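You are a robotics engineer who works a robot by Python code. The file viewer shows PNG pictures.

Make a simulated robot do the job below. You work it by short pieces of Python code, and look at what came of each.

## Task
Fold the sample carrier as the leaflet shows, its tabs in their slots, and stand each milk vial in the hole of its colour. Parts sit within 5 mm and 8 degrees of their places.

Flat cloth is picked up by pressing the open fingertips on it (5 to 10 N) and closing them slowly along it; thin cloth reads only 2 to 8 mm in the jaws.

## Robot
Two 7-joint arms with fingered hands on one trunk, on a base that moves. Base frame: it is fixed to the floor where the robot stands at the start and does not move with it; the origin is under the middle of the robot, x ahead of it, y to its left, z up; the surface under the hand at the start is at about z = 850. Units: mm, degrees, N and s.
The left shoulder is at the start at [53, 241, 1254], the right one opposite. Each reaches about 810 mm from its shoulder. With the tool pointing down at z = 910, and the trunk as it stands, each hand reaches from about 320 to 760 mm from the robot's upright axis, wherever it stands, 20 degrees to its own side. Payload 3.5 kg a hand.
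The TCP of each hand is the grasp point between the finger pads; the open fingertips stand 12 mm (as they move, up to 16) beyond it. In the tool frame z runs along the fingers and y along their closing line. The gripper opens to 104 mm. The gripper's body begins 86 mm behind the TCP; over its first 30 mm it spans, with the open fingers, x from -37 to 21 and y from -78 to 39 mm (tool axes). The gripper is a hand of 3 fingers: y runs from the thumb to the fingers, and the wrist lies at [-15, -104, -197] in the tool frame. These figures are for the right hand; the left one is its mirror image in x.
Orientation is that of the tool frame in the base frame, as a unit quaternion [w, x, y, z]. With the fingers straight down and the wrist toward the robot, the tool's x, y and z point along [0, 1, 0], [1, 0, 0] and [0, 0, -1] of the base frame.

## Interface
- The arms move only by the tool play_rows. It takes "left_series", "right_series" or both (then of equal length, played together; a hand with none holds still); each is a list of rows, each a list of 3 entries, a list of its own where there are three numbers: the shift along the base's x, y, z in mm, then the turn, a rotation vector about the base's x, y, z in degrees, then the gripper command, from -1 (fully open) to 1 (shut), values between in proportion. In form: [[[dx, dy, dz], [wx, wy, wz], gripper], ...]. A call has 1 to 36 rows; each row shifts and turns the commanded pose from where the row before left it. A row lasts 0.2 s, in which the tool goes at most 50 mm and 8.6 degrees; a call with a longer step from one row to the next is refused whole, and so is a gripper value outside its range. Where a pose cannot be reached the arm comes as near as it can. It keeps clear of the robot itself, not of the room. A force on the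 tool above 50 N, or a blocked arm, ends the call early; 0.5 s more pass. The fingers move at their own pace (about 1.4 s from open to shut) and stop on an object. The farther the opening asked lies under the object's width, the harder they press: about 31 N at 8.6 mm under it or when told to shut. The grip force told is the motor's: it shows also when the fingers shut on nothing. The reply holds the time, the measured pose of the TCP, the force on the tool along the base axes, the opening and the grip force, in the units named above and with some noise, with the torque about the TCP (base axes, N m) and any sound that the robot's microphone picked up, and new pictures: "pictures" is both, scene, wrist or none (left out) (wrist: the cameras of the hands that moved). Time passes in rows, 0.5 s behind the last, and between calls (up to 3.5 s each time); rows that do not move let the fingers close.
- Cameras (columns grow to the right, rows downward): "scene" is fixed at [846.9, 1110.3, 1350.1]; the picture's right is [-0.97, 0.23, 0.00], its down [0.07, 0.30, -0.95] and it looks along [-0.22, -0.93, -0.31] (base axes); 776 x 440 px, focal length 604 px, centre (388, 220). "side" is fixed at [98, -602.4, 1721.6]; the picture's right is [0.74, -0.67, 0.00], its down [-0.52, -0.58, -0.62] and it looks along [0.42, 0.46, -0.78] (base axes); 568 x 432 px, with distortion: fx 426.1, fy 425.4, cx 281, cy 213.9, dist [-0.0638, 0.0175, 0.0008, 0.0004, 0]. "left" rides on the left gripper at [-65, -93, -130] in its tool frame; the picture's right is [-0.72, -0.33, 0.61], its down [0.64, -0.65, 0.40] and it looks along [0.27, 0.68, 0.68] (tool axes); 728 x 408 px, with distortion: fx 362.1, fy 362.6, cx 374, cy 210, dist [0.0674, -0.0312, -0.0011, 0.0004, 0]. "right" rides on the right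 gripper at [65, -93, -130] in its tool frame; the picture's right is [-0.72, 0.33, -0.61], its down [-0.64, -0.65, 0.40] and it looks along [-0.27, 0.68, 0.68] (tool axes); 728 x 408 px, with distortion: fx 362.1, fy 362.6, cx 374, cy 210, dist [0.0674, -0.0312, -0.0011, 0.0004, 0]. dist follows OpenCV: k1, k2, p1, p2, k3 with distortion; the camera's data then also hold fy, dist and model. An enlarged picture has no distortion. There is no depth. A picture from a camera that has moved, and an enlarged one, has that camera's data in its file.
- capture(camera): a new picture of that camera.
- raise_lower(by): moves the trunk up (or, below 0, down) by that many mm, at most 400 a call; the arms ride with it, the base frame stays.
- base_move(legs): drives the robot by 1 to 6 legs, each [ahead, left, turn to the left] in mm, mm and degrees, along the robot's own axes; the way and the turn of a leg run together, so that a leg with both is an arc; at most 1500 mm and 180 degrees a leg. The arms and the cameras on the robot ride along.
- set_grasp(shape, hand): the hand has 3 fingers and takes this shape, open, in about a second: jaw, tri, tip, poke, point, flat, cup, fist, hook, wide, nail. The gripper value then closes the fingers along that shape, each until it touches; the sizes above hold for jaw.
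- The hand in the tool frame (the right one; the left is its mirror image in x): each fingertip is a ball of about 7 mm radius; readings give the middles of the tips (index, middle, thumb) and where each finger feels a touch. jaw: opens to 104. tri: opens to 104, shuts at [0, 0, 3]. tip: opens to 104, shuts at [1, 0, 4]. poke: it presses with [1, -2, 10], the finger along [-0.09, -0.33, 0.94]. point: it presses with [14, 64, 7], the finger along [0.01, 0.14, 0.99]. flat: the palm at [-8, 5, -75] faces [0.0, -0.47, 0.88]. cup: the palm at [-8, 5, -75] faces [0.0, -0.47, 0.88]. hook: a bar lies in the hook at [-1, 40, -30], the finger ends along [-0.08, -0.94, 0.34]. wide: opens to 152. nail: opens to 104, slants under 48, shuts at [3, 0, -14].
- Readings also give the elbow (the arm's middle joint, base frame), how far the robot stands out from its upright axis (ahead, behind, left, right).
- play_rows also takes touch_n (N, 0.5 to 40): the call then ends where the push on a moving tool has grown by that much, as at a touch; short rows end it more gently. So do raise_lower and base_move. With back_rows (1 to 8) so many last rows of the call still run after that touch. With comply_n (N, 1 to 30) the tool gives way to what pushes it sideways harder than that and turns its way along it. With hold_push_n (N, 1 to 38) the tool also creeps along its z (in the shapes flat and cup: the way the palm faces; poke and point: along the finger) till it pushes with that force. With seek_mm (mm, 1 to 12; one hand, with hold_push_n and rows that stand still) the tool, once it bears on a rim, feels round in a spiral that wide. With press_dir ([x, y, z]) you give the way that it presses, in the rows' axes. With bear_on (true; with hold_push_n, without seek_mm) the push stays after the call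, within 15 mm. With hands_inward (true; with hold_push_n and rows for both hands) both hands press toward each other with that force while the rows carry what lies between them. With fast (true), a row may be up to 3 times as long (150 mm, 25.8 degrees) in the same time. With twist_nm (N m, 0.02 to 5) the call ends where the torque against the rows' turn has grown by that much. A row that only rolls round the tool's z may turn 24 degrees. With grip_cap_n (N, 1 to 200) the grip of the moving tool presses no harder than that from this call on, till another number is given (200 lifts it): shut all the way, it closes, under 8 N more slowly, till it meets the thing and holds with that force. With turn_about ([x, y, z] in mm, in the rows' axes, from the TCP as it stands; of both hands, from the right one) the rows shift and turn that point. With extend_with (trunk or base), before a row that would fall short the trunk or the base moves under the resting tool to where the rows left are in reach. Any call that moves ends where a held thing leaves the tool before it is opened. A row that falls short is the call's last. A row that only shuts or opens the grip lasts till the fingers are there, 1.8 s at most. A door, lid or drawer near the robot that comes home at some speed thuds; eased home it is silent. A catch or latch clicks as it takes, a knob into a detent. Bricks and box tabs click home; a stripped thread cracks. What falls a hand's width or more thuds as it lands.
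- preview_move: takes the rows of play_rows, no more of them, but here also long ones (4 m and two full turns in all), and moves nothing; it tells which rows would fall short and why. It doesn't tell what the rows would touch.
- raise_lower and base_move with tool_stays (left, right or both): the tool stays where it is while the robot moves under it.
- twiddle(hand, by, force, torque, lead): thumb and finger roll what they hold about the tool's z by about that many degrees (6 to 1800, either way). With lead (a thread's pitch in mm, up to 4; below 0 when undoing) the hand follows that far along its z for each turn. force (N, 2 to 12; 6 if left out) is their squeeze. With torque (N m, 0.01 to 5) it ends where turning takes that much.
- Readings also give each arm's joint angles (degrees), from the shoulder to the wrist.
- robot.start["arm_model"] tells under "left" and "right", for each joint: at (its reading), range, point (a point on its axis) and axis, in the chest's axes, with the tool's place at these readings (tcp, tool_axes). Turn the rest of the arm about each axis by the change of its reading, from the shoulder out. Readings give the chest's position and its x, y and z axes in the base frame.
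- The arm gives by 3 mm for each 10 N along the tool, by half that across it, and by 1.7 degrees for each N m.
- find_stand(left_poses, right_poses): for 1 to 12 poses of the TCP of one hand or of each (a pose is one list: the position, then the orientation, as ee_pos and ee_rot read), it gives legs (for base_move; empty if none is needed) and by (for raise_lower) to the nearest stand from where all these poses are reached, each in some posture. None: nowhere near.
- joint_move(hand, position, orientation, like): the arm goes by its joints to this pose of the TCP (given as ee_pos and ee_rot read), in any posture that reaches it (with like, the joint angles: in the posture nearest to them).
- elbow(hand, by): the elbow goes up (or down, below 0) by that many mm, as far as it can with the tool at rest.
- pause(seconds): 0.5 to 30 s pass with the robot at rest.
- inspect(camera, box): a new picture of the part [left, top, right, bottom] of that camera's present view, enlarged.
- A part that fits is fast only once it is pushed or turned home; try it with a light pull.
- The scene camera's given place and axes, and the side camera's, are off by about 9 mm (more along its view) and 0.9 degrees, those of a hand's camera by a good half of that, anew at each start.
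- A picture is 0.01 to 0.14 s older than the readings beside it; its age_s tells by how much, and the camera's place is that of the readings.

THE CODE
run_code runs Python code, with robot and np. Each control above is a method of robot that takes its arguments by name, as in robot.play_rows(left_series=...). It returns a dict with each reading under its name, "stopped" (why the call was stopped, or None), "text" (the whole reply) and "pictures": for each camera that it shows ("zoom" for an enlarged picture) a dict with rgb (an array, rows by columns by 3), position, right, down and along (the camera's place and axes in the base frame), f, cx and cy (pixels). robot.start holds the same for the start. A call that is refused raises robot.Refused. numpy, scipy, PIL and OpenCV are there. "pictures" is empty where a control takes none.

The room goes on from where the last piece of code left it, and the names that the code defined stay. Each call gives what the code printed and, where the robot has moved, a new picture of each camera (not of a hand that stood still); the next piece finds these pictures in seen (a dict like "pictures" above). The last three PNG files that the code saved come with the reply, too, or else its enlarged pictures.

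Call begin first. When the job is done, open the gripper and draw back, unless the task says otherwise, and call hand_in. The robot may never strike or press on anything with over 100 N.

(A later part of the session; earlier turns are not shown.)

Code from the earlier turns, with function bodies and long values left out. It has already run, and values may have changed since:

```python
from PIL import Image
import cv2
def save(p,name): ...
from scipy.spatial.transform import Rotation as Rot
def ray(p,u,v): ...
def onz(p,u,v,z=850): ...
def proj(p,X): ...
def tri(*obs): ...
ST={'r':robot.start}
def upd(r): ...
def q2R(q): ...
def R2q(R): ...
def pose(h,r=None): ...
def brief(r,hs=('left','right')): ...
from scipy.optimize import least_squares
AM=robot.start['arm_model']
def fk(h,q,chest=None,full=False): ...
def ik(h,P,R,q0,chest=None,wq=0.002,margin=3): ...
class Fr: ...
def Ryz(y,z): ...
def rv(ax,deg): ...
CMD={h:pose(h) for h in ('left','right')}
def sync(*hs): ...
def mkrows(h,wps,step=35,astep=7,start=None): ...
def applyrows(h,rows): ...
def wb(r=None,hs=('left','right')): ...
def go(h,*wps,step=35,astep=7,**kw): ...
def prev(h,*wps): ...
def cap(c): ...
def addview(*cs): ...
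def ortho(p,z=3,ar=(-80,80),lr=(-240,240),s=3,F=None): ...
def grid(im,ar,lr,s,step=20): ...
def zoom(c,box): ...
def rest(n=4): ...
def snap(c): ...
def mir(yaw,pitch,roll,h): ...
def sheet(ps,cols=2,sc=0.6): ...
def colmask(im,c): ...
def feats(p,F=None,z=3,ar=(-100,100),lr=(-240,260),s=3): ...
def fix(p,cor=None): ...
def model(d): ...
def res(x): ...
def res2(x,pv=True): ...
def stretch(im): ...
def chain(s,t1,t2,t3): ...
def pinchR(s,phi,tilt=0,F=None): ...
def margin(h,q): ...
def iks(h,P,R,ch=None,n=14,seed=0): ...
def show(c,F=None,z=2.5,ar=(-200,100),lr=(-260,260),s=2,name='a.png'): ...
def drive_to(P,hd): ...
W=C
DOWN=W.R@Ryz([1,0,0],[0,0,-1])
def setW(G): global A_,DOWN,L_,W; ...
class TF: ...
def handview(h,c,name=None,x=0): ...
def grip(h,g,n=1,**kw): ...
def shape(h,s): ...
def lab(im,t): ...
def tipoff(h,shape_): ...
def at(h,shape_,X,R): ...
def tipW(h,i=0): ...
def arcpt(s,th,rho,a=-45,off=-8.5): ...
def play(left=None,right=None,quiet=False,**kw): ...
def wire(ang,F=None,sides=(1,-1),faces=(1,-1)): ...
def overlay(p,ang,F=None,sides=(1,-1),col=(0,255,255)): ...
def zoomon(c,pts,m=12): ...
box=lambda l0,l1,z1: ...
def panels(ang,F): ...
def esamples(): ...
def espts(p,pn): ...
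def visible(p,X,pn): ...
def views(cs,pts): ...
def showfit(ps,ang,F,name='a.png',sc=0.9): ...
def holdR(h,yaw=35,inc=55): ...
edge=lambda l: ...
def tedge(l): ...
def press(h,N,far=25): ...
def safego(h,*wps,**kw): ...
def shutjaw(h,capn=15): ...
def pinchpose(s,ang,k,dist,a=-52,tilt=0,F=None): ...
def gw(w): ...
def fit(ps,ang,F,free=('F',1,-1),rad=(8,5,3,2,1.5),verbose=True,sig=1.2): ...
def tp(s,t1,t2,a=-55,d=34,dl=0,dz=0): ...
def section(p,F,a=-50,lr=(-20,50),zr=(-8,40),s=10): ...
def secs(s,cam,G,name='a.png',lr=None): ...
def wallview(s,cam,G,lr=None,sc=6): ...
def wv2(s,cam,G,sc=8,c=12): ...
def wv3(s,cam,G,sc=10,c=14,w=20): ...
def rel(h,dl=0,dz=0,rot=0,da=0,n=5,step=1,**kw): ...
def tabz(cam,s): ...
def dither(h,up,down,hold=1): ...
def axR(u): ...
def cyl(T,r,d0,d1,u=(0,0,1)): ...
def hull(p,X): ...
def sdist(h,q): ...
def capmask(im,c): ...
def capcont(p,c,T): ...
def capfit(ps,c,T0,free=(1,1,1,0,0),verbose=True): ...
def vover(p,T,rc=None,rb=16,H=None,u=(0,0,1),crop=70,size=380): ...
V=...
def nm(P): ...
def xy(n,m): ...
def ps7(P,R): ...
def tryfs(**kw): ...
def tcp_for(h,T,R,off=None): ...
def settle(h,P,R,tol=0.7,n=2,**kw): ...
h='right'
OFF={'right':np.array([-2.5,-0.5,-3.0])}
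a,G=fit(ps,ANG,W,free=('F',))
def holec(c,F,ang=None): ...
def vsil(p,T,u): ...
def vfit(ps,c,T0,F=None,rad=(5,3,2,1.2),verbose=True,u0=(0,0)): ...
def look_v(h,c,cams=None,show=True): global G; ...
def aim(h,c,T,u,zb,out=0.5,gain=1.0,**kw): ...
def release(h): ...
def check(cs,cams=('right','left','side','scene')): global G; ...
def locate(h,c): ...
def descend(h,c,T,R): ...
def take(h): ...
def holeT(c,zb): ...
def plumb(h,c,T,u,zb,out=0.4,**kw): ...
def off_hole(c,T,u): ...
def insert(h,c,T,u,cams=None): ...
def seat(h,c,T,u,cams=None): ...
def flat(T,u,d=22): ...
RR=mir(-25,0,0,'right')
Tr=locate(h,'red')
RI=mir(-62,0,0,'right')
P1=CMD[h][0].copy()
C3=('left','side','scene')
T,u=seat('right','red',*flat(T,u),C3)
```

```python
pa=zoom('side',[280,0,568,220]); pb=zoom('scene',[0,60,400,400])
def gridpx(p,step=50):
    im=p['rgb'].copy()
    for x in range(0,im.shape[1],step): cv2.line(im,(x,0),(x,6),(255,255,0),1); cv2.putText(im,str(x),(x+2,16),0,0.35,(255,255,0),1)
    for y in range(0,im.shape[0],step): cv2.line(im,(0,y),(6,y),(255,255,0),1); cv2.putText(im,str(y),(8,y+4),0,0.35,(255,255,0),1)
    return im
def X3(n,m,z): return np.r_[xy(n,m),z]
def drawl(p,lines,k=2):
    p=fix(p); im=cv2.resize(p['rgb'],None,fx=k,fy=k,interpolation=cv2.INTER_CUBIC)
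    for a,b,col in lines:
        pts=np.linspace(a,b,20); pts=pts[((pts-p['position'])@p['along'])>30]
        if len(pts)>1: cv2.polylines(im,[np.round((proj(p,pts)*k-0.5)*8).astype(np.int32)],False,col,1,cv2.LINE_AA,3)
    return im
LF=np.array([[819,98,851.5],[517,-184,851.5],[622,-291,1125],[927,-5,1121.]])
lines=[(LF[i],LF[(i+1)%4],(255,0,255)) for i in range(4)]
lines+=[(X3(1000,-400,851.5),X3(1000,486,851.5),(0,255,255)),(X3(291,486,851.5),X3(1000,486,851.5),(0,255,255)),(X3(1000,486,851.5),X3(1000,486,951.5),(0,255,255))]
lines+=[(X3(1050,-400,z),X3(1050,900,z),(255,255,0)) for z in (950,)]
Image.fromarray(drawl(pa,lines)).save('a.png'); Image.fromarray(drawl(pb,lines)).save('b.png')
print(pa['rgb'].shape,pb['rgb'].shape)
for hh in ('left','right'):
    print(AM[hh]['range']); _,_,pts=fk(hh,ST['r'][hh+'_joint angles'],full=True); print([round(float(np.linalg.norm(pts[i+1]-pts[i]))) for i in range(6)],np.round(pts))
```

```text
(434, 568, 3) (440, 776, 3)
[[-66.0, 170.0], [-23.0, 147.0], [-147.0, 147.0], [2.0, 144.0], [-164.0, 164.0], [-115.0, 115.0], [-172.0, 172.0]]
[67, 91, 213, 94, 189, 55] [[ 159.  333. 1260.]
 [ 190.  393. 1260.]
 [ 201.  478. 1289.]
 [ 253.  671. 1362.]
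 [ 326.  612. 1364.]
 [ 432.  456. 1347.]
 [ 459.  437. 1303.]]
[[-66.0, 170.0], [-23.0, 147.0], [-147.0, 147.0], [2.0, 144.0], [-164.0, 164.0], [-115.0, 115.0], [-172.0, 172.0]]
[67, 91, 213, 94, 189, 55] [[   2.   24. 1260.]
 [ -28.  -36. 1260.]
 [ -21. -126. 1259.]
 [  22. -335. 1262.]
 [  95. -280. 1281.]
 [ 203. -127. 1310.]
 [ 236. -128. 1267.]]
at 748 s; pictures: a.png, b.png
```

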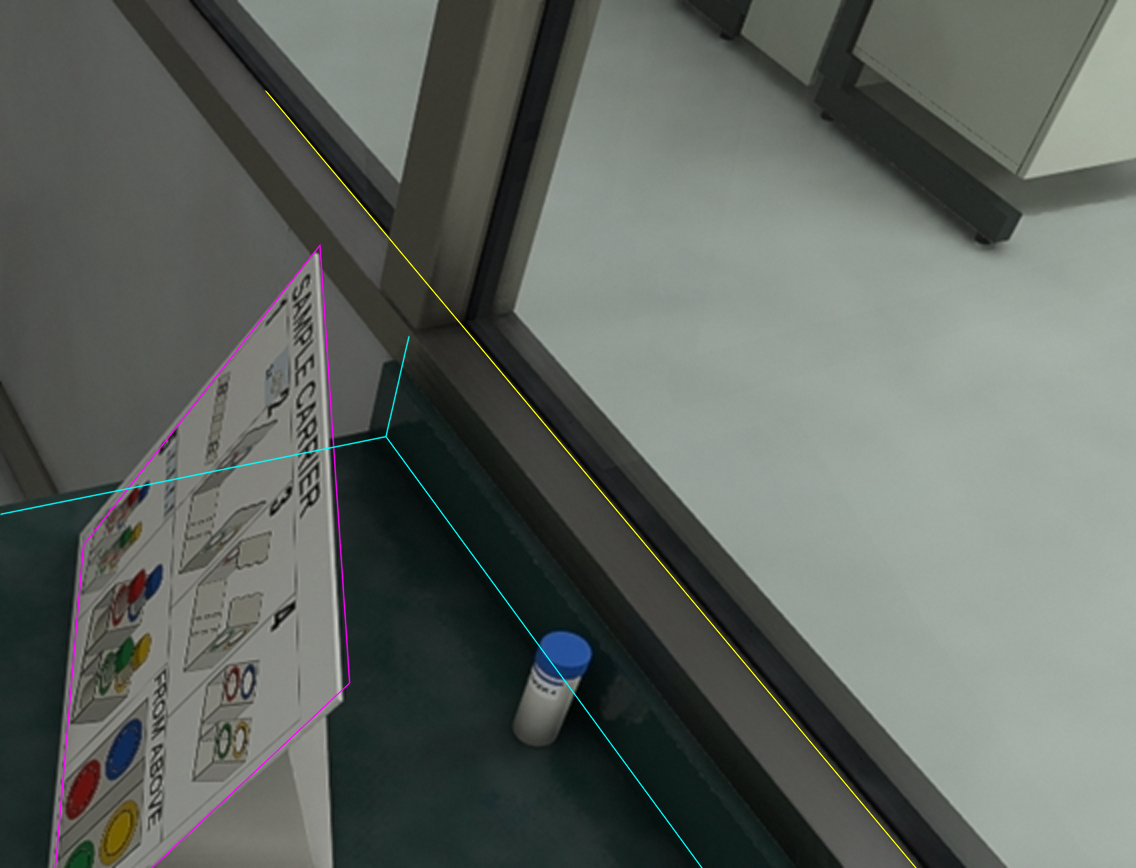

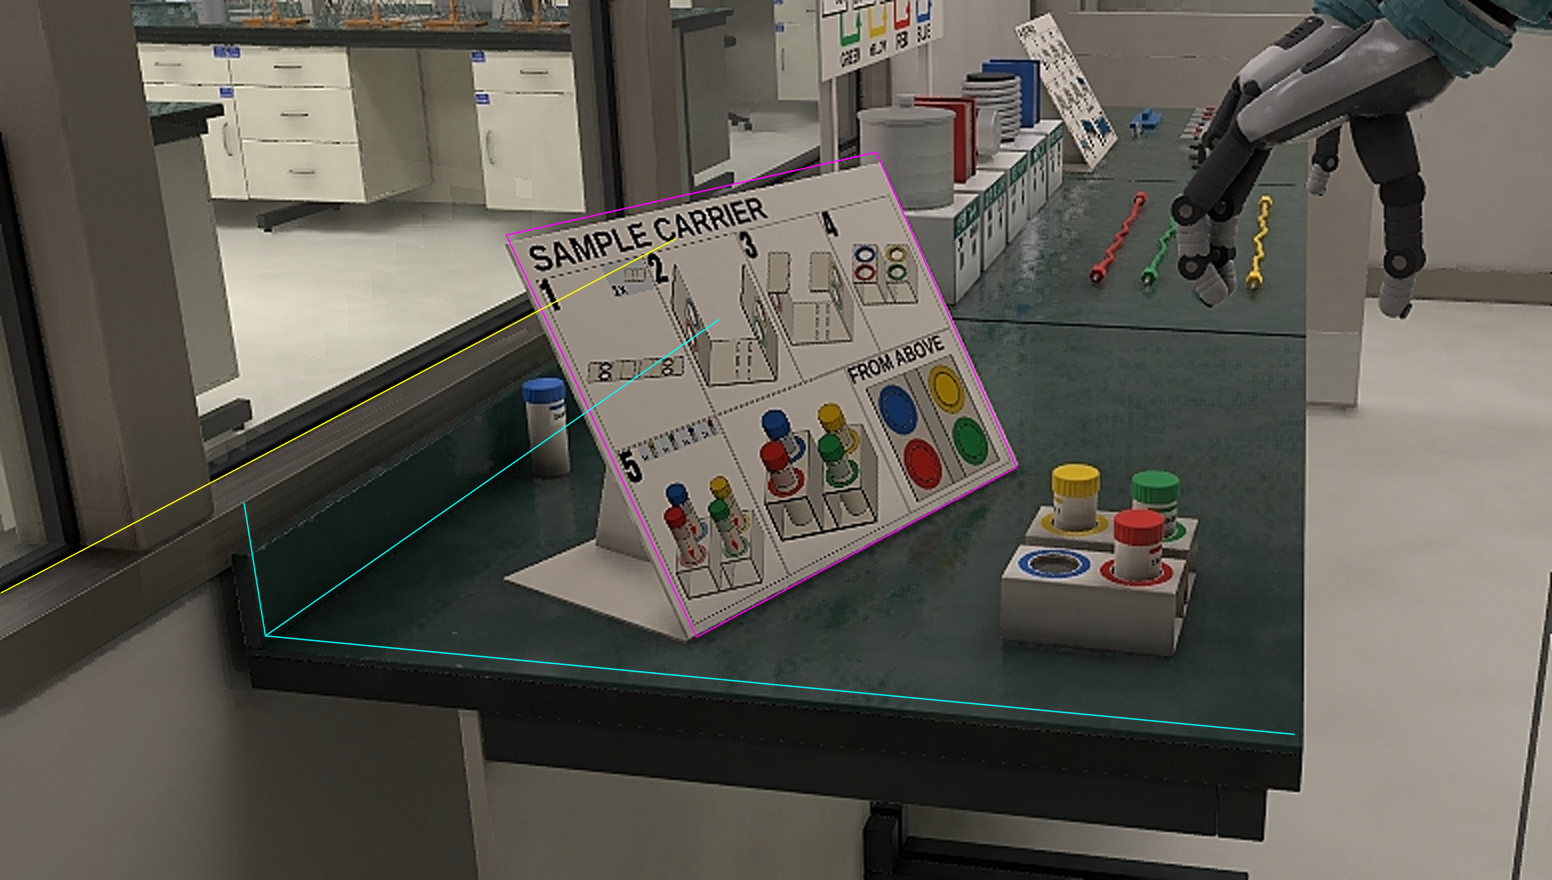

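```python
A=fix(pa); Bq=fix(pb)
for nme,a,b in [('mull far',(381,291),(143,551)),('mull near',(411,331),(212,515)),('splash top',(385,362),(246,557)),('splash bot',(371,431),(260,648)),('leaf TL',(317,252),(507,237)),('leaf TR',(343,700),(881,162)),('leaf BL',(80,535),(692,637))]:
    X,e=tri((A,a[0]/2,a[1]/2),(Bq,b[0]/2,b[1]/2)); print(nme,nm(X).round(),X[2].round(),e)
for nme,b in [('table corner front',(1302,748)),('foot back-left',(503,579))]:
    X=onz(Bq,b[0]/2,b[1]/2,851.5); print(nme,nm(X).round())
for a in [(469,319),(512,313)]:
    print('glass',nm(onz(A,a[0]/2,a[1]/2,950)).round())
r=upd(robot.raise_lower(by=200)); sync(); print(r['text'])
```

```text
mull far [1015.  564.] 945.0 [2.5, 2.5]
mull near [1012.  502.] 946.0 [2.0, 2.0]
splash top [993. 501.] 918.0 [0.2, 0.2]
splash bot [994. 500.] 849.0 [0.8, 0.8]
leaf TL [844. 380.] 1118.0 [1.6, 1.6]
leaf TR [683.  -8.] 1116.0 [0.2, 0.2]
leaf BL [703. 438.] 856.0 [0.1, 0.1]
table corner front [286. 502.]
foot back-left [884. 365.]
glass [1060.  496.]
glass [1098.  493.]
t: 751.5
left_ee_pos: [506.3, 382.7, 1349.6]
left_ee_rot: [-0.001, 0.894, 0.449, 0.001]
left_force: [-0.3, -0.4, 0.9]
left_wrist_torque: [0.0, 0.0, -0.01]
left_gripper_width: 74.3
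left_finger_force: 0.1
left_shape: jaw
left_fingertips: [[-6.2, 45.0, 4.6], [11.2, 45.0, 4.0], [-0.3, -45.2, 2.9]]
left_joint angles: [40.5, 109.9, -28.8, 132.9, 93.9, -54.8, 26.8]
left_elbow: [262.3, 679.4, 1544.1]
right_ee_pos: [311.7, -115.3, 1310.8]
right_ee_rot: [0.002, 0.718, 0.696, -0.001]
right_force: [-0.2, -0.4, 0.2]
right_wrist_torque: [-0.03, 0.03, -0.01]
right_gripper_width: 53.2
right_finger_force: 0.1
right_shape: jaw
right_fingertips: [[6.2, 34.1, 3.7], [-11.0, 34.0, 4.2], [0.0, -35.7, 2.5]]
right_joint angles: [71.4, 52.1, -56.3, 133.7, 64.7, -87.7, 48.7]
right_elbow: [24.8, -313.3, 1404.6]
trunk travel left (down, up): [-555.0, 199.0]
robot x, y, heading: [35.8, 202.0, -26.9]
stands out: [458.0, 240.0, 602.0, 536.0]
chest position: [40.3, 199.9, 1457.8]
chest axes: [[0.8916, -0.4526, -0.0116], [0.4526, 0.8917, 0.0], [0.0104, -0.0052, 0.9999]]
at 751 s; pictures: scene, right, left, side
```

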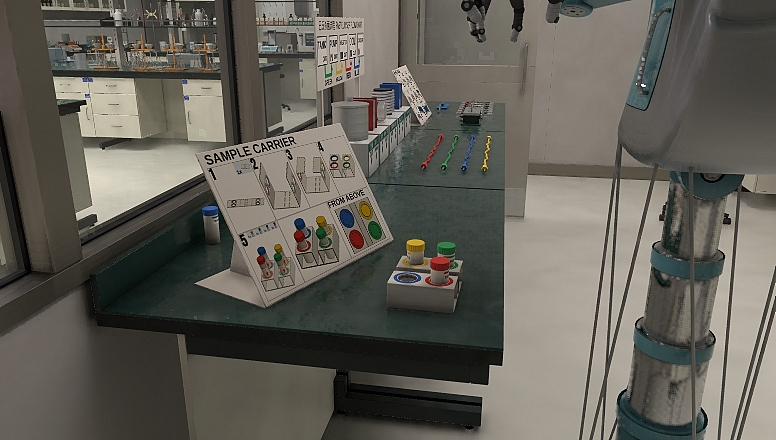

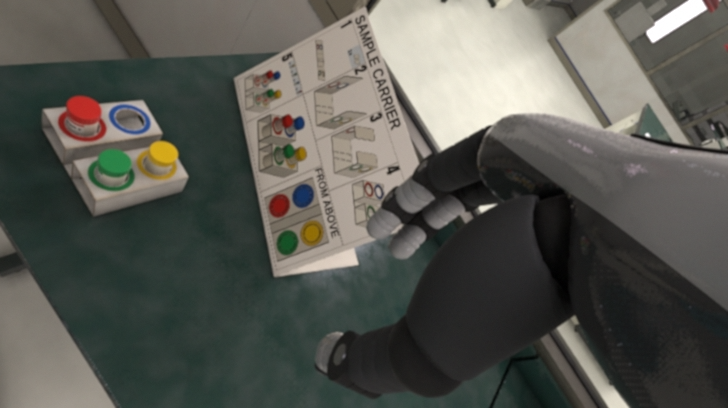

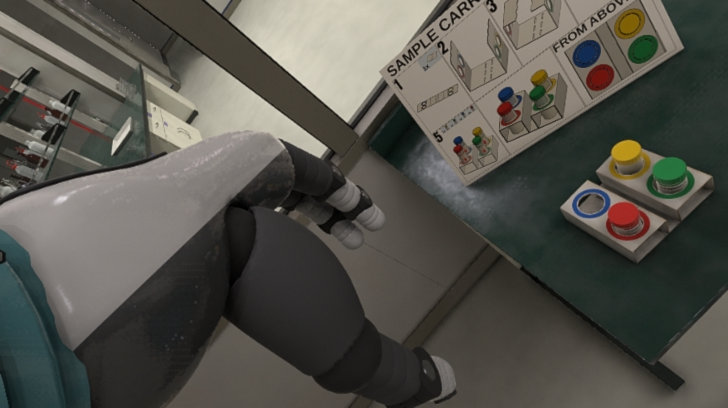

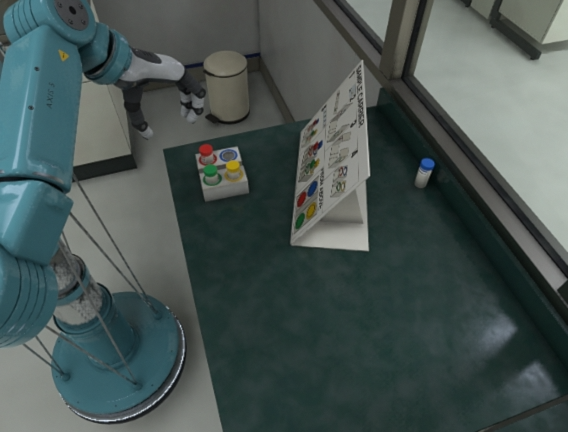

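```python
LFn=np.array([X3(703,438,852),X3(546,48,852),X3(683,-8,1118),X3(844,380,1118)])
FOOT=[X3(703,438,852),X3(884,365,852),X3(714,-24,852),X3(546,48,852)]
def d_rect(X,Q):
    o=Q[0]; e1=Q[1]-o; e2=Q[3]-o; l1=np.linalg.norm(e1); e1=e1/l1; e2=e2-e1*(e2@e1); l2=np.linalg.norm(e2); e2=e2/l2
    D=X-o; C=o+np.clip(D@e1,0,l1)[:,None]*e1+np.clip(D@e2,0,l2)[:,None]*e2
    return np.linalg.norm(X-C,axis=1)
def chest_at(nb,mb,hd,up):
    f=np.interp(up,[0,100,200,400],[30,15,5,0]); pt=np.interp(up,[0,100,200,400],[5,2.5,0.7,0])
    Rz=rv([0,0,1],hd); return np.r_[xy(nb,mb),1259+up]+Rz@[f,0,0],Rz@rv([0,1,0],pt)
def spheres(h,q,ch=None):
    P,R,pts=fk(h,q,ch,True); s=1 if h=='right' else -1; out=[]
    for (a,b,ra,rb,n) in ((0,1,65,70,2),(1,2,70,58,2),(2,3,58,62,5),(3,4,62,52,2),(4,5,48,48,5),(5,6,48,48,2)):
        for t in np.linspace(0,1,n): out.append(np.r_[pts[a]*(1-t)+pts[b]*t,ra*(1-t)+rb*t])
    for x,y,z,r in ((-13,-75,-160,45),(-10,-40,-115,38),(-8,5,-90,32),(-3,50,-50,22),(0,-45,-45,20),(70,-100,-138,32)):
        out.append(np.r_[P+R@[s*x,y,z],r])
    return P,R,np.array(out)
def clear(S):
    n=0.909*S[:,0]-0.416*S[:,1]
    return 1012-n-S[:,3], d_rect(S[:,:3],LFn)-S[:,3]
def toolR(th): return rv([0,0,1],-114.6+th+26.54)@DOWN
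print(toolR(0)[:,1], DOWN[:,1])
from scipy.optimize import minimize
def plan(h,seed):
    rng=np.random.default_rng(seed); rg=np.array(AM[h]['range'])
    x0=np.r_[rng.uniform(20,80),rng.uniform(0,50),rng.uniform(-80,30),rng.uniform(40,90),rng.uniform(-80,80),rng.uniform(-60,0),rng.uniform(-40,40),rng.uniform(500,720),780,rng.uniform(-150,-80),rng.uniform(100,250),25]
    lo=np.r_[rg[:,0]+15,300,775,-180,50,0]; hi=np.r_[rg[:,1]-15,730,900,-20,300,60]; lo[3]=45
    def f(x):
        ch=chest_at(*x[7:11]); P,R,S=spheres(h,x[:7],ch); Rt=toolR(x[11]); w,l=clear(S)
        return np.r_[P-tcp_for(h,V['blue'],Rt),3*np.degrees(Rot.from_matrix(R@Rt.T).as_rotvec()),0.05*np.maximum(0,110-w[:-6]),0.05*np.maximum(0,110-l),0.05*np.maximum(0,40-w[-6:])]
    s=least_squares(f,np.clip(x0,lo+1,hi-1),bounds=(lo,hi),max_nfev=80,x_scale=np.r_[[1]*7,8,8,1,8,1])
    x=s.x; P,R,S=spheres(h,x[:7],chest_at(*x[7:11])); w,l=clear(S)
    return s.cost,x,w[:-6].min(),w[-6:].min(),l[:-6].min(),l[-6:].min(),np.linalg.norm(s.fun[:6])
for hh in ('left','right'):
    res=sorted([plan(hh,s) for s in range(10)],key=lambda t:t[0])
    for c,x,*rest in res[:6]: print(hh,'%.1f'%c,x.round().astype(int),np.round(rest,1))
```

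```text
[-0.4 -0.9  0. ] [ 0.9 -0.4  0. ]
left 28.9 [  42   74 -131   63   55  -28  157  606  775 -170  222   60] [64.5 -8.2 43.5 64.   0.7]
left 28.9 [  35   78 -122   65   53  -28  157  599  775 -171  213   60] [64.5 -8.2 43.5 64.   0.7]
left 28.9 [  28   82 -114   68   50  -28  157  590  775 -172  198   60] [64.5 -8.2 43.5 64.   0.7]
left 28.9 [ -13   96  -71   81   48  -28  157  574  775 -172  132   60] [64.5 -8.2 43.5 64.   0.7]
left 28.9 [ -11   95  -73   81   48  -28  157  575  775 -172  134   60] [64.5 -8.2 43.5 64.   0.7]
left 28.9 [  -8   95  -76   80   48  -28  157  575  775 -172  137   60] [64.5 -8.2 43.5 64.   0.7]
right 23.4 [  56   81 -132   84   -7  -32  157  730  775  -23  195   34] [60.2  8.8 50.9 81.5  0.4]
right 23.6 [  31   74 -107   73   -8  -30  157  729  775  -23  239   33] [60.   9.1 51.1 81.6  0.4]
right 23.6 [  48   69 -125   72   -5  -30  157  730  775  -27  237   33] [59.9  9.2 51.2 81.7  0.4]
right 23.7 [  53   66 -131   71   -3  -29  157  730  775  -29  238   33] [59.7  9.2 51.4 81.8  0.4]
right 23.7 [  54   66 -132   71   -3  -29  157  730  775  -30  236   33] [59.9  9.4 51.2 81.6  0.4]
right 23.8 [  45   65 -123   66   -5  -28  157  730  775  -29  254   33] [59.6  9.4 51.4 81.8  0.4]
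at 751 s; pictures: none, as the robot has not moved
```

```python
def plan(h,seed,thr=(12,25),q7=90):
    rng=np.random.default_rng(seed); rg=np.array(AM[h]['range'])
    x0=np.r_[rng.uniform(20,80),rng.uniform(0,50),rng.uniform(-100,60),rng.uniform(40,90),rng.uniform(-120,120),rng.uniform(-80,40),rng.uniform(-40,40),rng.uniform(500,720),780,rng.uniform(-150,-80),rng.uniform(100,250),np.mean(thr)]
    lo=np.r_[rg[:,0]+15,300,780,-180,0,thr[0]]; hi=np.r_[rg[:,1]-15,730,900,-20,300,thr[1]]; lo[3]=45; lo[6]=-q7; hi[6]=q7
    def f(x):
        ch=chest_at(*x[7:11]); P,R,S=spheres(h,x[:7],ch); Rt=toolR(x[11]); w,l=clear(S)
        return np.r_[P-tcp_for(h,V['blue'],Rt),3*np.degrees(Rot.from_matrix(R@Rt.T).as_rotvec()),0.05*np.maximum(0,80-w[:-6]),0.05*np.maximum(0,80-l),0.05*np.maximum(0,30-w[-6:])]
    s=least_squares(f,np.clip(x0,lo+1,hi-1),bounds=(lo,hi),max_nfev=80,x_scale=np.r_[[1]*7,8,8,1,8,1])
    x=s.x; P,R,S=spheres(h,x[:7],chest_at(*x[7:11])); w,l=clear(S)
    return s.cost,x,w[:-6].min(),w[-6:].min(),l[:-6].min(),l[-6:].min(),np.linalg.norm(s.fun[:6])
RES={}
for hh,thr in (('left',(12,35)),('right',(25,50))):
    res=sorted([plan(hh,s,thr) for s in range(14)],key=lambda t:t[0]); RES[hh]=res
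    for c,x,*rest in res[:9]: print(hh,'%.1f'%c,x.round().astype(int),np.round(rest,1))
x=RES['left'][0][1]; P,R,S=spheres('left',x[:7],chest_at(*x[7:11])); w,l=clear(S)
for s_,a_,b_ in zip(S,w,l): print(nm(s_).round(),s_[2:].round(),round(a_),round(b_))
P,R,pts=fk('left',x[:7],chest_at(*x[7:11]),True); print([ (R.T@(p-P)).round() for p in pts[4:]])
```

```text
left 6.8 [   4   75  -63   46   56  -12   90  459  780 -154  176   35] [40.3  6.6 56.7 51.4  0.2]
left 6.8 [   6   80  -67   50   58  -12   90  449  781 -153  154   35] [40.3  6.6 56.7 51.4  0.2]
left 6.8 [  19   77  -80   47   59  -12   90  453  780 -152  167   35] [40.3  6.6 56.7 51.4  0.2]
left 6.8 [  39   74 -103   46   62  -12   90  454  780 -149  166   35] [40.3  6.6 56.7 51.4  0.2]
left 7.1 [ -46   51   11   45   39  -16   80  516  780 -174  220   35] [40.3  6.6 56.2 51.3  0.3]
left 7.4 [  18   76  -71   45   69  -15   71  437  780 -149  154   35] [39.7  6.6 54.8 51.3  0.4]
left 7.4 [  -7   71  -38   45   54  -18   76  461  780 -153  181   35] [40.   6.3 56.1 51.4  0.5]
left 7.4 [ -11   72  -35   45   61  -16   70  448  780 -154  169   34] [39.6  6.8 55.1 51.3  0.4]
left 7.9 [ -17   64  -14   45   46  -22   69  476  780 -156  194   35] [40.1  6.8 55.1 51.2  0.3]
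right 6.0 [  48   71 -115   45   59   -6   90  695  900  -27  173   29] [56.  11.7 43.2 84.2  0.4]
right 6.0 [ -1  72 -57  45  44  -7  90 730 896 -22 200  29] [55.9 11.4 43.1 84.3  0.3]
right 6.0 [  9  72 -68  45  45  -6  90 730 897 -24 197  30] [56.7 11.7 42.4 83.7  0.3]
right 6.1 [ 26  71 -86  45  47  -8  90 730 895 -27 195  29] [56.1 12.  42.4 84.1  0.4]
right 6.1 [  64   59 -132   45   59   -8   90  730  890  -39  174   29] [56.2 12.1 42.1 84.1  0.3]
right 6.2 [  65   57 -132   45   59   -9   90  730  886  -40  175   29] [56.1 11.9 41.8 84.1  0.3]
right 6.4 [ 15  67 -68  45  38 -11  90 730 878 -27 216  30] [56.3 12.  40.8 83.9  0.4]
right 6.4 [  49   62 -110   45   49  -11   90  730  880  -36  194   30] [56.5 11.9 40.6 83.8  0.4]
right 6.5 [ 36  66 -93  45  46 -10  88 730 883 -32 201  30] [56.7 11.5 40.4 83.7  0.5]
[574. 648.] [1435.   65.] 373 430
[626. 605.] [1435.   70.] 316 376
[626. 605.] [1435.   70.] 316 376
[692. 549.] [1412.   58.] 262 313
[692. 549.] [1412.   58.] 262 313
[728. 514.] [1393.   59.] 225 268
[763. 479.] [1373.   60.] 189 225
[799. 444.] [1354.   61.] 152 188
[834. 410.] [1335.   62.] 116 157
[834. 410.] [1335.   62.] 116 157
[874. 348.] [1277.   52.] 86 112
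[874. 348.] [1277.   48.] 90 116
[881. 319.] [1240.   48.] 83 87
[889. 291.] [1203.   48.] 75 65
[897. 262.] [1166.   48.] 67 57
[905. 234.] [1129.   48.] 59 64
[905. 234.] [1129.   48.] 59 64
[924. 207.] [1085.   48.] 40 95
[920. 208.] [1092.   45.] 47 92
[938. 178.] [1047.   38.] 36 139
[962. 140.] [1022.   32.] 18 189
[983. 100.] [982.  22.] 7 249
[926. 176.] [977.  20.] 66 183
[838. 181.] [1070.   32.] 142 51
[array([  55., -216., -345.]), array([  15., -104., -197.]), array([  15.,  -71., -153.])]
at 751 s; pictures: none, as the robot has not moved
```

```python
def report(h,q,ch=None,tag=''):
    P,R,S=spheres(h,q,ch); w,l=clear(S)
    print(tag,np.round(q).astype(int),'elbow',nm(S[8]).round(),S[8,2].round(),'wall arm %.0f hand %.0f | leaflet arm %.0f hand %.0f'%(w[:-6].min(),w[-6:].min(),l[:-6].min(),l[-6:].min()))
    return min(w[:-6].min(),l.min())
RBL=toolR(21); PBL=tcp_for('left',V['blue'],RBL)
for st in [(500,790,-155,150),(540,790,-150,170),(560,790,-135,150)]:
    ch=chest_at(*st); print(st)
    qs=sorted(iks('left',PBL,RBL,ch,n=24),key=lambda q:q[2])
    for q in qs[::2]: report('left',q,ch)
```

```text
(500, 790, -155, 150)
 [  66   81 -144   59  150    8    7] elbow [858. 384.] 1360.0 wall arm 23 hand 17 | leaflet arm 77 hand 53
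 [ 18  84 -84  59  13  -7 131] elbow [877. 404.] 1352.0 wall arm 23 hand 17 | leaflet arm 79 hand 53
 [   6   84  -70   59 -159    7  -59] elbow [880. 408.] 1350.0 wall arm 23 hand 17 | leaflet arm 79 hand 53
 [-13  82 -46  59  34  -9 102] elbow [886. 416.] 1344.0 wall arm 23 hand 17 | leaflet arm 79 hand 53
 [-33  64  10  59  52 -24  48] elbow [904. 472.] 1288.0 wall arm 23 hand 17 | leaflet arm 72 hand 53
 [ -24   51   29   59 -137   36 -153] elbow [885. 498.] 1235.0 wall arm 23 hand 17 | leaflet arm 46 hand 53
 [ -14   41   45   59 -147   44 -169] elbow [849. 503.] 1195.0 wall arm 23 hand 17 | leaflet arm 14 hand 53
 [-10  38  49  59  30 -46   6] elbow [837. 501.] 1186.0 wall arm 23 hand 17 | leaflet arm 5 hand 53
 [ -3  34  59  59  23 -50  -3] elbow [811. 493.] 1171.0 wall arm 23 hand 17 | leaflet arm -13 hand 53
 [ 20  28  87  59   1 -55 -31] elbow [735. 441.] 1168.0 wall arm 23 hand 17 | leaflet arm -31 hand 53
(540, 790, -150, 170)
 [ 37  77 -95  60  31 -16 106] elbow [921. 416.] 1348.0 wall arm 20 hand 17 | leaflet arm 82 hand 53
 [  22   76  -73   60 -144   18  -85] elbow [929. 427.] 1339.0 wall arm 14 hand 17 | leaflet arm 83 hand 53
 [  10   75  -56   60 -142   20  -93] elbow [933. 437.] 1330.0 wall arm 9 hand 17 | leaflet arm 83 hand 53
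 [  -7   68  -23   60 -140   26 -112] elbow [940. 462.] 1302.0 wall arm 4 hand 17 | leaflet arm 81 hand 53
 [-11  64 -12  60  39 -29  60] elbow [939. 473.] 1288.0 wall arm 5 hand 17 | leaflet arm 79 hand 53
 [ -10   48   16   60 -149   39 -145] elbow [912. 503.] 1230.0 wall arm 23 hand 17 | leaflet arm 55 hand 53
 [ -1  35  37  60  21 -46  14] elbow [865. 508.] 1191.0 wall arm 23 hand 17 | leaflet arm 18 hand 53
 [   0   34   40   60 -161   47 -168] elbow [857. 507.] 1187.0 wall arm 23 hand 17 | leaflet arm 13 hand 53
 [  6  28  50  60  13 -49   1] elbow [828. 500.] 1176.0 wall arm 23 hand 17 | leaflet arm -6 hand 53
(560, 790, -135, 150)
 [ 56  60 -95  56  47 -28  75] elbow [957. 460.] 1304.0 wall arm -7 hand 17 | leaflet arm 82 hand 53
 [ 54  60 -90  56  46 -29  74] elbow [958. 463.] 1300.0 wall arm -8 hand 17 | leaflet arm 83 hand 54
 [  45   59  -74   56 -137   32 -113] elbow [961. 473.] 1285.0 wall arm -11 hand 17 | leaflet arm 83 hand 53
 [  40   58  -64   56 -139   34 -117] elbow [961. 480.] 1274.0 wall arm -11 hand 17 | leaflet arm 81 hand 53
 [  31   55  -45   56 -143   38 -125] elbow [957. 492.] 1253.0 wall arm -7 hand 17 | leaflet arm 78 hand 53
 [ 27  52 -34  56  33 -41  49] elbow [951. 499.] 1239.0 wall arm -1 hand 17 | leaflet arm 73 hand 53
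 [  22   45  -15   56 -154   45 -141] elbow [934. 510.] 1213.0 wall arm 13 hand 17 | leaflet arm 60 hand 53
 [ 21  37   2  56  18 -48  27] elbow [907. 515.] 1190.0 wall arm 23 hand 17 | leaflet arm 39 hand 53
 [ 23  26  22  56   7 -50  12] elbow [867. 512.] 1172.0 wall arm 23 hand 17 | leaflet arm 11 hand 53
 [ 39  10  64  56 -18 -48 -20] elbow [781. 473.] 1185.0 wall arm 23 hand 17 | leaflet arm -19 hand 53
at 751 s; pictures: none, as the robot has not moved
```

```python
r=upd(robot.raise_lower(by=190)); sync(); print(r['chest position'],r['chest axes'],r['trunk travel left (down, up)'])
drive_to(xy(-100,230),-27)
r=upd(robot.base_move(legs=[[0,0,-64]])); sync(); print(r['robot x, y, heading'],r['stopped'])
save(sheet([cap('left'),cap('right')],2,0.9),'a.png'); wb()
```

```text
[35.4, 200.7, 1650.2] [[0.8917, -0.4526, 0.0004], [0.4526, 0.8917, 0.0], [-0.0004, 0.0002, 1.0]] [-745.0, 9.0]
[8.5, 251.3, -27.0] None
[6.4, 253.0, -90.5] None
t=759.4 stopped=None
 left: W [ -41.4 -251.9  689.2] err [0. 0. 0.] [0. 0. 0.] F [-0.4 -0.6  0.2] T [-0.02, 0.0, 0.02] w 74.3 gf 0.2 q [ 39 109 -28 132  93 -56  27]
 right: W [-500.  -528.8  650.5] err [0. 0. 0.] [0. 0. 0.] F [-0.8 -0.3  0. ] T [-0.01, -0.0, -0.06] w 53.2 gf 0.1 q [ 61  47 -46 133  61 -94  44]
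at 759 s; pictures: scene, right, left, side, a.png
```

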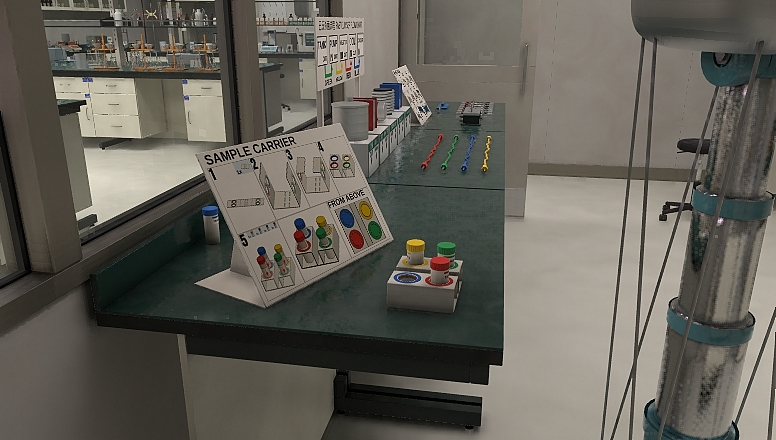

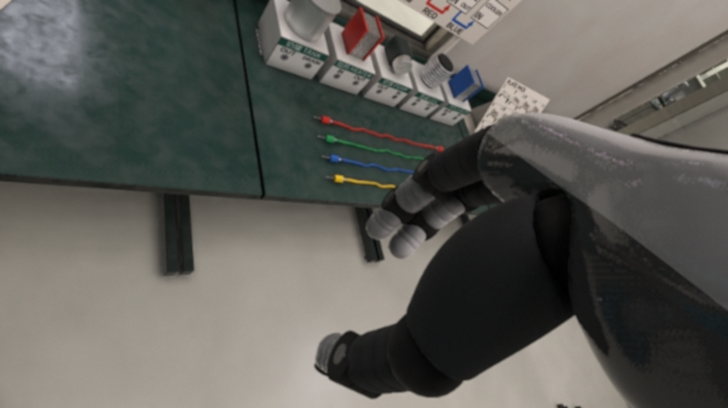

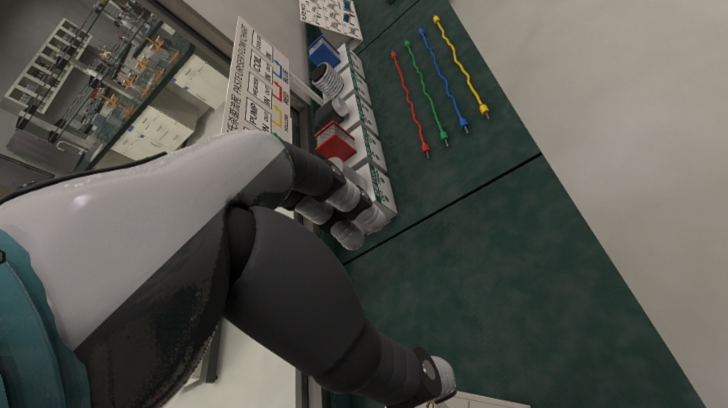

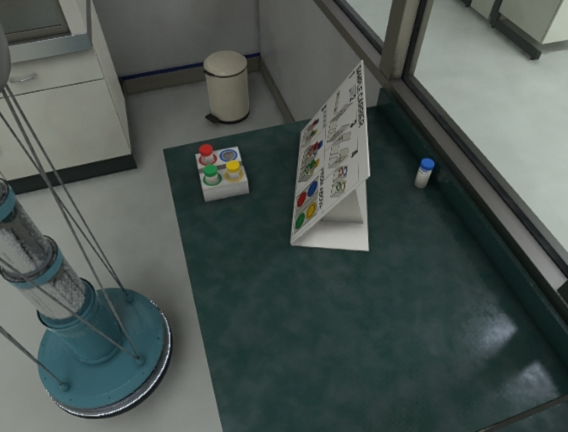

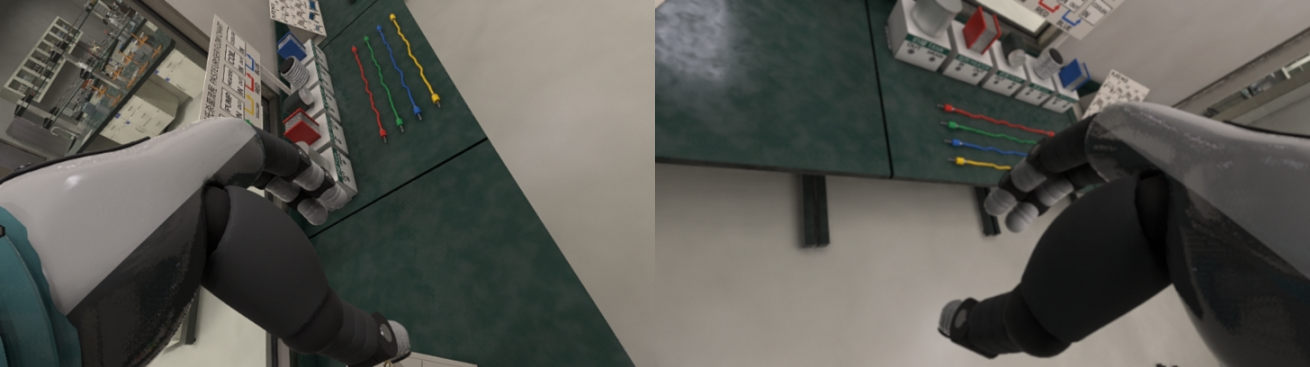

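```python
r=upd(robot.base_move(legs=[[0,0,float(-155-ST['r']['robot x, y, heading'][2])]])); sync(); print(r['robot x, y, heading'],r['stopped'])
save(sheet([cap('left'),cap('right')],2,0.9),'a.png')
STAND=(500,790,-155,150)
def tohere(P,R,dz=0):
    x,y,hd=ST['r']['robot x, y, heading']; Q=rv([0,0,1],hd-STAND[2]); return np.r_[x,y,0]+Q@(P-np.r_[xy(*STAND[:2]),0])+[0,0,dz],Q@R
h='left'
Ph,Rh=tohere(PBL,RBL,240+100)
q,e=ik(h,Ph,Rh,np.array([-20,70,-20,70,50,-25,70.])); print(q.round(),e,Ph,nm(Ph))
print(prev(h,(Ph,Rh)))
```

```text
[7.9, 252.4, -154.9] None
[-58.  63.  43.  77.  52. -40.  45.] 0.00025732748368304697 [ 150.1 -526.7 1271.5] [ 355.5 -416.4]
left preview: every row is in reach
left fingertips at the last pose, as now bent (base frame): [[141.0, -571.0, 1268.0], [158.0, -572.0, 1268.0], [153.0, -481.0, 1268.0]]
every row is in reach
left fingertips at the last pose, as now bent (base frame): [[141.0, -571.0, 1268.0], [158.0, -572.0, 1268.0], [153.0, -481.0, 1268.0]]
at 763 s; pictures: scene, right, left, side, a.png
```

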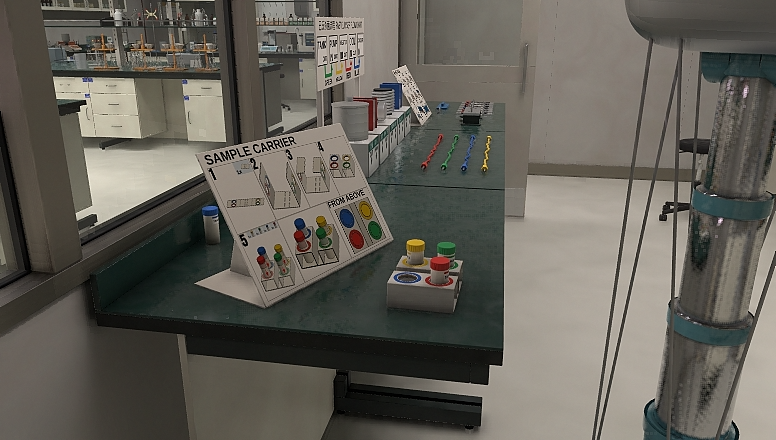

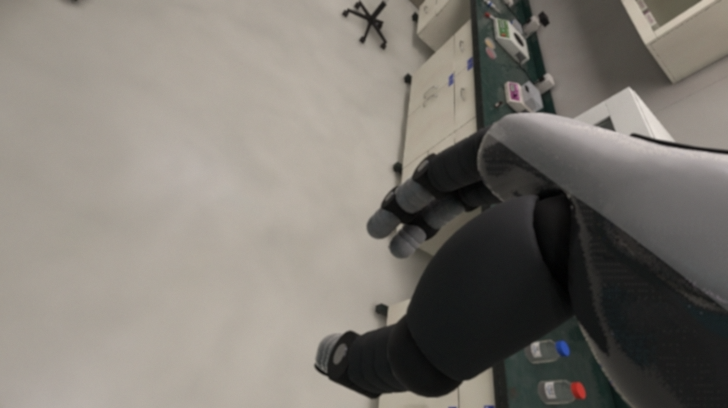

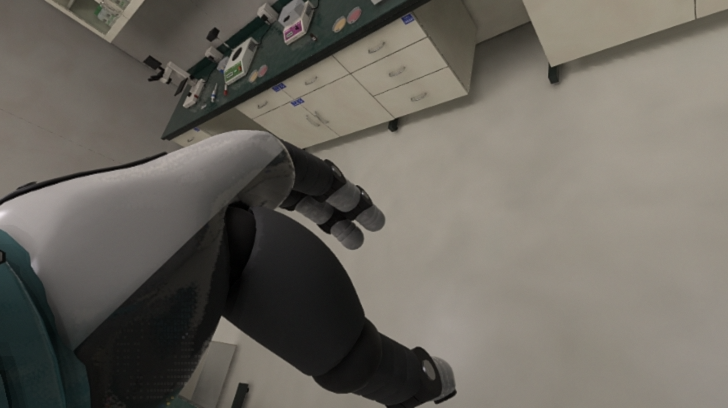

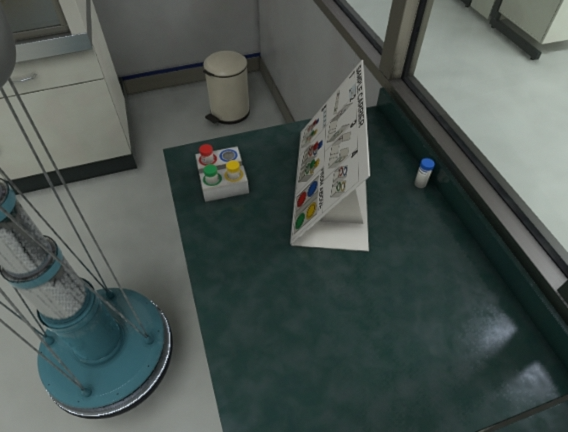

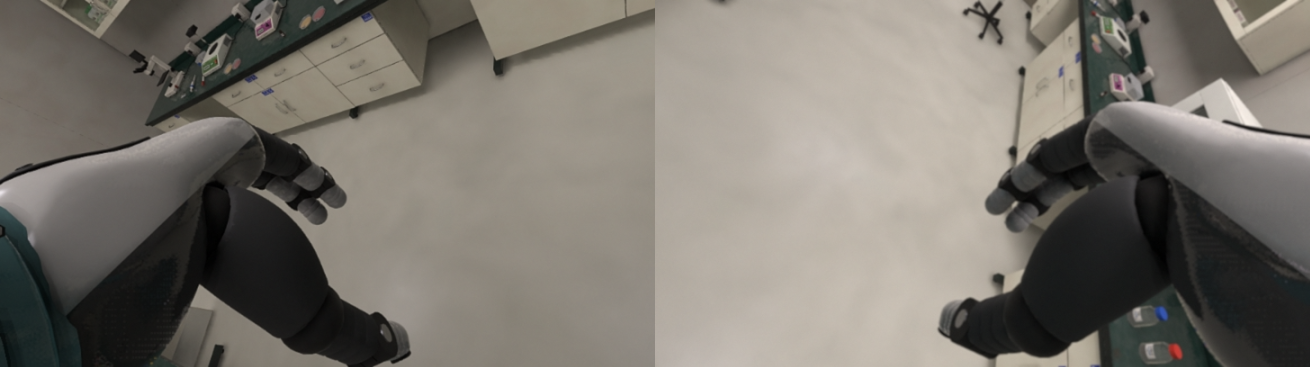

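```python
CHS=chest_at(*STAND)
go(h,(Ph,Rh,gw(70)),(None,None,None,2),step=30,astep=6)
report(h,ST['r']['left_joint angles'],chest_at(*STAND[:3],390),'hover')
go(h,(Ph-[0,0,100],Rh),(None,None,None,4),step=15)
report(h,ST['r']['left_joint angles'],CHS,'at grasp')
print(ST['r']['text'])
```

```text
t=766.7 stopped=None
 left: W [ -46.4 -739.9  420.6] err [3.3 0.4 0.6] [ 0.2 -0.3  0.2] F [-0.5 -0.5 -0.2] T [0.01, -0.0, 0.01] w 70.2 gf 0.1 q [  50  101 -103   77   55  -16   80]
hover [  50  101 -103   77   55  -16   80] elbow [917. 445.] 1665.0 wall arm 19 hand 12 | leaflet arm 295 hand 235
t=768.9 stopped=None
 left: W [ -48.1 -740.5  318.5] err [ 1.5 -0.1 -1.5] [ 0.1 -0.3  0.2] F [-0.5  0.6 -0.3] T [0.02, -0.02, -0.01] w 70.2 gf 0.1 q [  36   83 -108   58    4   -7  144]
at grasp [  36   83 -108   58    4   -7  144] elbow [869. 397.] 1350.0 wall arm 20 hand 11 | leaflet arm 77 hand 60
t: 768.9
left_ee_pos: [151.4, -527.5, 1170.0]
left_ee_rot: [0.0, 1.0, -0.029, 0.003]
left_force: [-0.2, 0.8, -0.3]
left_mean force: [-0.2, -0.19, 0.29]
left_wrist_torque: [0.01, -0.03, -0.01]
left_gripper_width: 70.2
left_finger_force: 0.1
left_shape: jaw
left_fingertips: [[-5.4, 41.9, 4.2], [11.6, 41.6, 4.5], [0.7, -43.2, 3.2]]
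left_joint angles: [36.0, 82.7, -107.5, 57.6, 4.3, -6.6, 144.1]
left_elbow: [184.5, -256.8, 1593.1]
right_ee_pos: [-413.9, 230.7, 1502.7]
right_ee_rot: [0.0, 0.94, -0.342, -0.003]
right_force: [-0.2, 0.2, -0.3]
right_mean force: [0.1, 0.0, -0.15]
right_wrist_torque: [0.03, -0.01, -0.03]
right_gripper_width: 53.2
right_finger_force: 0.1
right_shape: jaw
right_fingertips: [[6.2, 34.1, 3.7], [-11.0, 34.0, 4.2], [0.0, -35.7, 2.5]]
right_joint angles: [61.4, 47.1, -45.5, 132.9, 61.4, -94.5, 44.4]
right_elbow: [-384.5, 559.9, 1562.2]
left joints allow a turn about the tool's z of: [0.0, 0.0]
trunk travel left (down, up): [-744.0, 10.0]
robot x, y, heading: [7.9, 252.4, -154.9]
stands out: [458.0, 240.0, 839.0, 521.0]
chest position: [5.4, 250.0, 1651.2]
chest axes: [[-0.9069, -0.4213, 0.0005], [0.4213, -0.9069, 0.0], [0.0005, 0.0002, 1.0]]
at 769 s; pictures: scene, left, side
```

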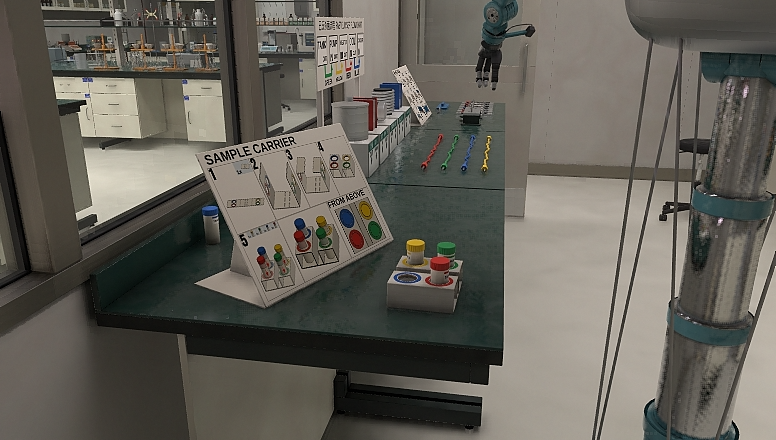

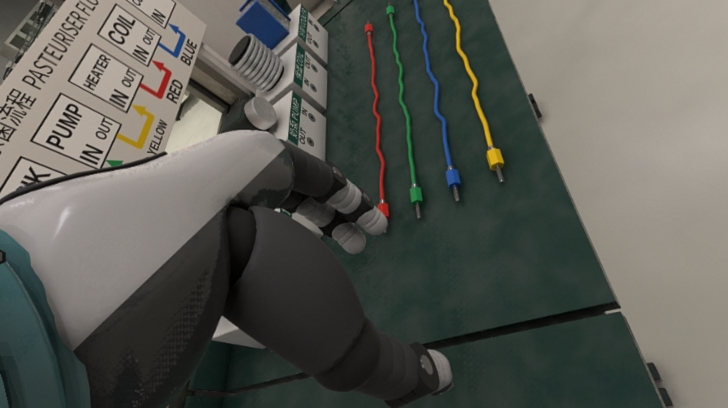

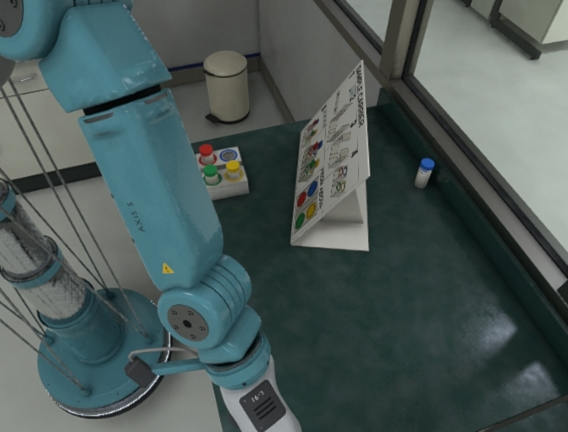

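```python
go(h,(Ph,Rh),(None,None,None,3),step=15)
def ik3(h,P,R,q0,ch,q3):
    rg=np.array(AM[h]['range'])
    def f(q):
        p,T=fk(h,q,ch); return np.r_[p-P,3*np.degrees(Rot.from_matrix(T@R.T).as_rotvec()),0.3*(q[2]-q3)]
    return least_squares(f,np.clip(q0,rg[:,0]+3,rg[:,1]-3),bounds=(rg[:,0]+2,rg[:,1]-2)).x
for st in [(500,790,-155,100),(500,790,-155,50),(480,780,-155,50),(480,780,-150,20),(480,780,-145,50)]:
    ch=chest_at(*st); print(st)
    for q3 in (-110,-90,-60):
        for dz in (0,100):
            q=ik3(h,PBL+[0,0,dz],RBL,np.array([50,101,-103,77,55,-16,80.]),ch,q3); report(h,q,ch,' dz%3d'%dz)
```

```text
t=771.0 stopped=None
 left: W [ -48.8 -741.2  421.1] err [ 0.9 -0.9  1.1] [ 0.1 -0.3  0.2] F [0.2 1.  0. ] T [-0.0, -0.01, -0.02] w 70.2 gf 0.0 q [  48  101 -101   77   56  -16   80]
(500, 790, -155, 100)
 dz  0 [  49   94 -110   70   31  -10  110] elbow [893. 414.] 1348.0 wall arm 23 hand 17 | leaflet arm 80 hand 53
 dz100 [  80  112 -110   84   64  -31   56] elbow [938. 486.] 1368.0 wall arm 6 hand 17 | leaflet arm 119 hand 55
 dz  0 [ 27  94 -90  70  25  -9 119] elbow [889. 409.] 1351.0 wall arm 23 hand 17 | leaflet arm 80 hand 53
 dz100 [ 41 109 -90  84  65 -18  71] elbow [914. 451.] 1415.0 wall arm 23 hand 17 | leaflet arm 119 hand 55
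 dz  0 [ -7  95 -60  70  11  -8 136] elbow [882. 401.] 1355.0 wall arm 23 hand 17 | leaflet arm 80 hand 53
 dz100 [ -8 113 -65  84 -12  -5 170] elbow [860. 399.] 1450.0 wall arm 24 hand 17 | leaflet arm 118 hand 55
(500, 790, -155, 50)
 dz  0 [  62  104 -110   79   54  -16   78] elbow [913. 442.] 1324.0 wall arm 23 hand 17 | leaflet arm 80 hand 53
 dz100 [ 112  121 -110   88   59  -54   38] elbow [943. 521.] 1257.0 wall arm 2 hand 17 | leaflet arm 113 hand 55
 dz  0 [ 32 103 -90  79  42 -11 100] elbow [896. 421.] 1342.0 wall arm 23 hand 17 | leaflet arm 80 hand 53
 dz100 [ 54 116 -90  88  75 -27  55] elbow [925. 481.] 1376.0 wall arm 16 hand 17 | leaflet arm 119 hand 55
 dz  0 [-10 105 -63  79 -15  -8 170] elbow [865. 390.] 1359.0 wall arm 24 hand 17 | leaflet arm 78 hand 53
 dz100 [  0 121 -71  88 -13  -1 170] elbow [852. 411.] 1438.0 wall arm 24 hand 17 | leaflet arm 118 hand 55
(480, 780, -155, 50)
 dz  0 [  58  105 -110   77   56  -12   78] elbow [893. 434.] 1330.0 wall arm 23 hand 17 | leaflet arm 78 hand 53
 dz100 [ 120  125 -110   86   58  -58   30] elbow [920. 523.] 1232.0 wall arm 18 hand 17 | leaflet arm 96 hand 55
 dz  0 [ 27 103 -90  77  25  -6 119] elbow [875. 410.] 1347.0 wall arm 23 hand 17 | leaflet arm 78 hand 53
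 dz100 [ 47 118 -90  86  82 -20  51] elbow [900. 470.] 1390.0 wall arm 23 hand 17 | leaflet arm 119 hand 55
 dz  0 [  2 104 -73  77 -18  -6 170] elbow [857. 391.] 1355.0 wall arm 25 hand 18 | leaflet arm 75 hand 53
 dz100 [-42 129 -69  86 105  32  81] elbow [742. 331.] 1418.0 wall arm 23 hand 17 | leaflet arm 118 hand 55
(480, 780, -150, 20)
 dz  0 [  77  106 -110   81   64  -26   57] elbow [924. 475.] 1285.0 wall arm 16 hand 17 | leaflet arm 77 hand 53
 dz100 [ 123  118 -110   88   58  -62   32] elbow [934. 522.] 1213.0 wall arm 9 hand 17 | leaflet arm 94 hand 55
 dz  0 [ 46 104 -90  81  64 -18  67] elbow [910. 454.] 1312.0 wall arm 23 hand 17 | leaflet arm 78 hand 53
 dz100 [ 74 114 -90  88  74 -41  43] elbow [935. 510.] 1311.0 wall arm 8 hand 17 | leaflet arm 119 hand 55
 dz  0 [ -3 108 -60  81  33  -6 116] elbow [875. 413.] 1345.0 wall arm 23 hand 17 | leaflet arm 77 hand 53
 dz100 [ -3 125 -64  88 162  -3  -5] elbow [845. 425.] 1424.0 wall arm 23 hand 17 | leaflet arm 119 hand 55
(480, 780, -145, 50)
 dz  0 [  73   94 -110   75   61  -24   63] elbow [926. 467.] 1297.0 wall arm 15 hand 17 | leaflet arm 79 hand 53
 dz100 [ 101  105 -110   85   64  -47   44] elbow [949. 515.] 1291.0 wall arm -2 hand 17 | leaflet arm 119 hand 55
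 dz  0 [ 51  94 -90  75  61 -22  65] elbow [924. 463.] 1302.0 wall arm 16 hand 17 | leaflet arm 79 hand 53
 dz100 [ 72 104 -90  85  69 -40  48] elbow [945. 505.] 1325.0 wall arm 1 hand 17 | leaflet arm 119 hand 55
 dz  0 [ 18  94 -60  75  61 -20  69] elbow [920. 456.] 1310.0 wall arm 20 hand 17 | leaflet arm 79 hand 53
 dz100 [ 25 107 -60  85  77 -27  55] elbow [926. 482.] 1375.0 wall arm 16 hand 17 | leaflet arm 119 hand 55
at 771 s; pictures: scene, left, side
```

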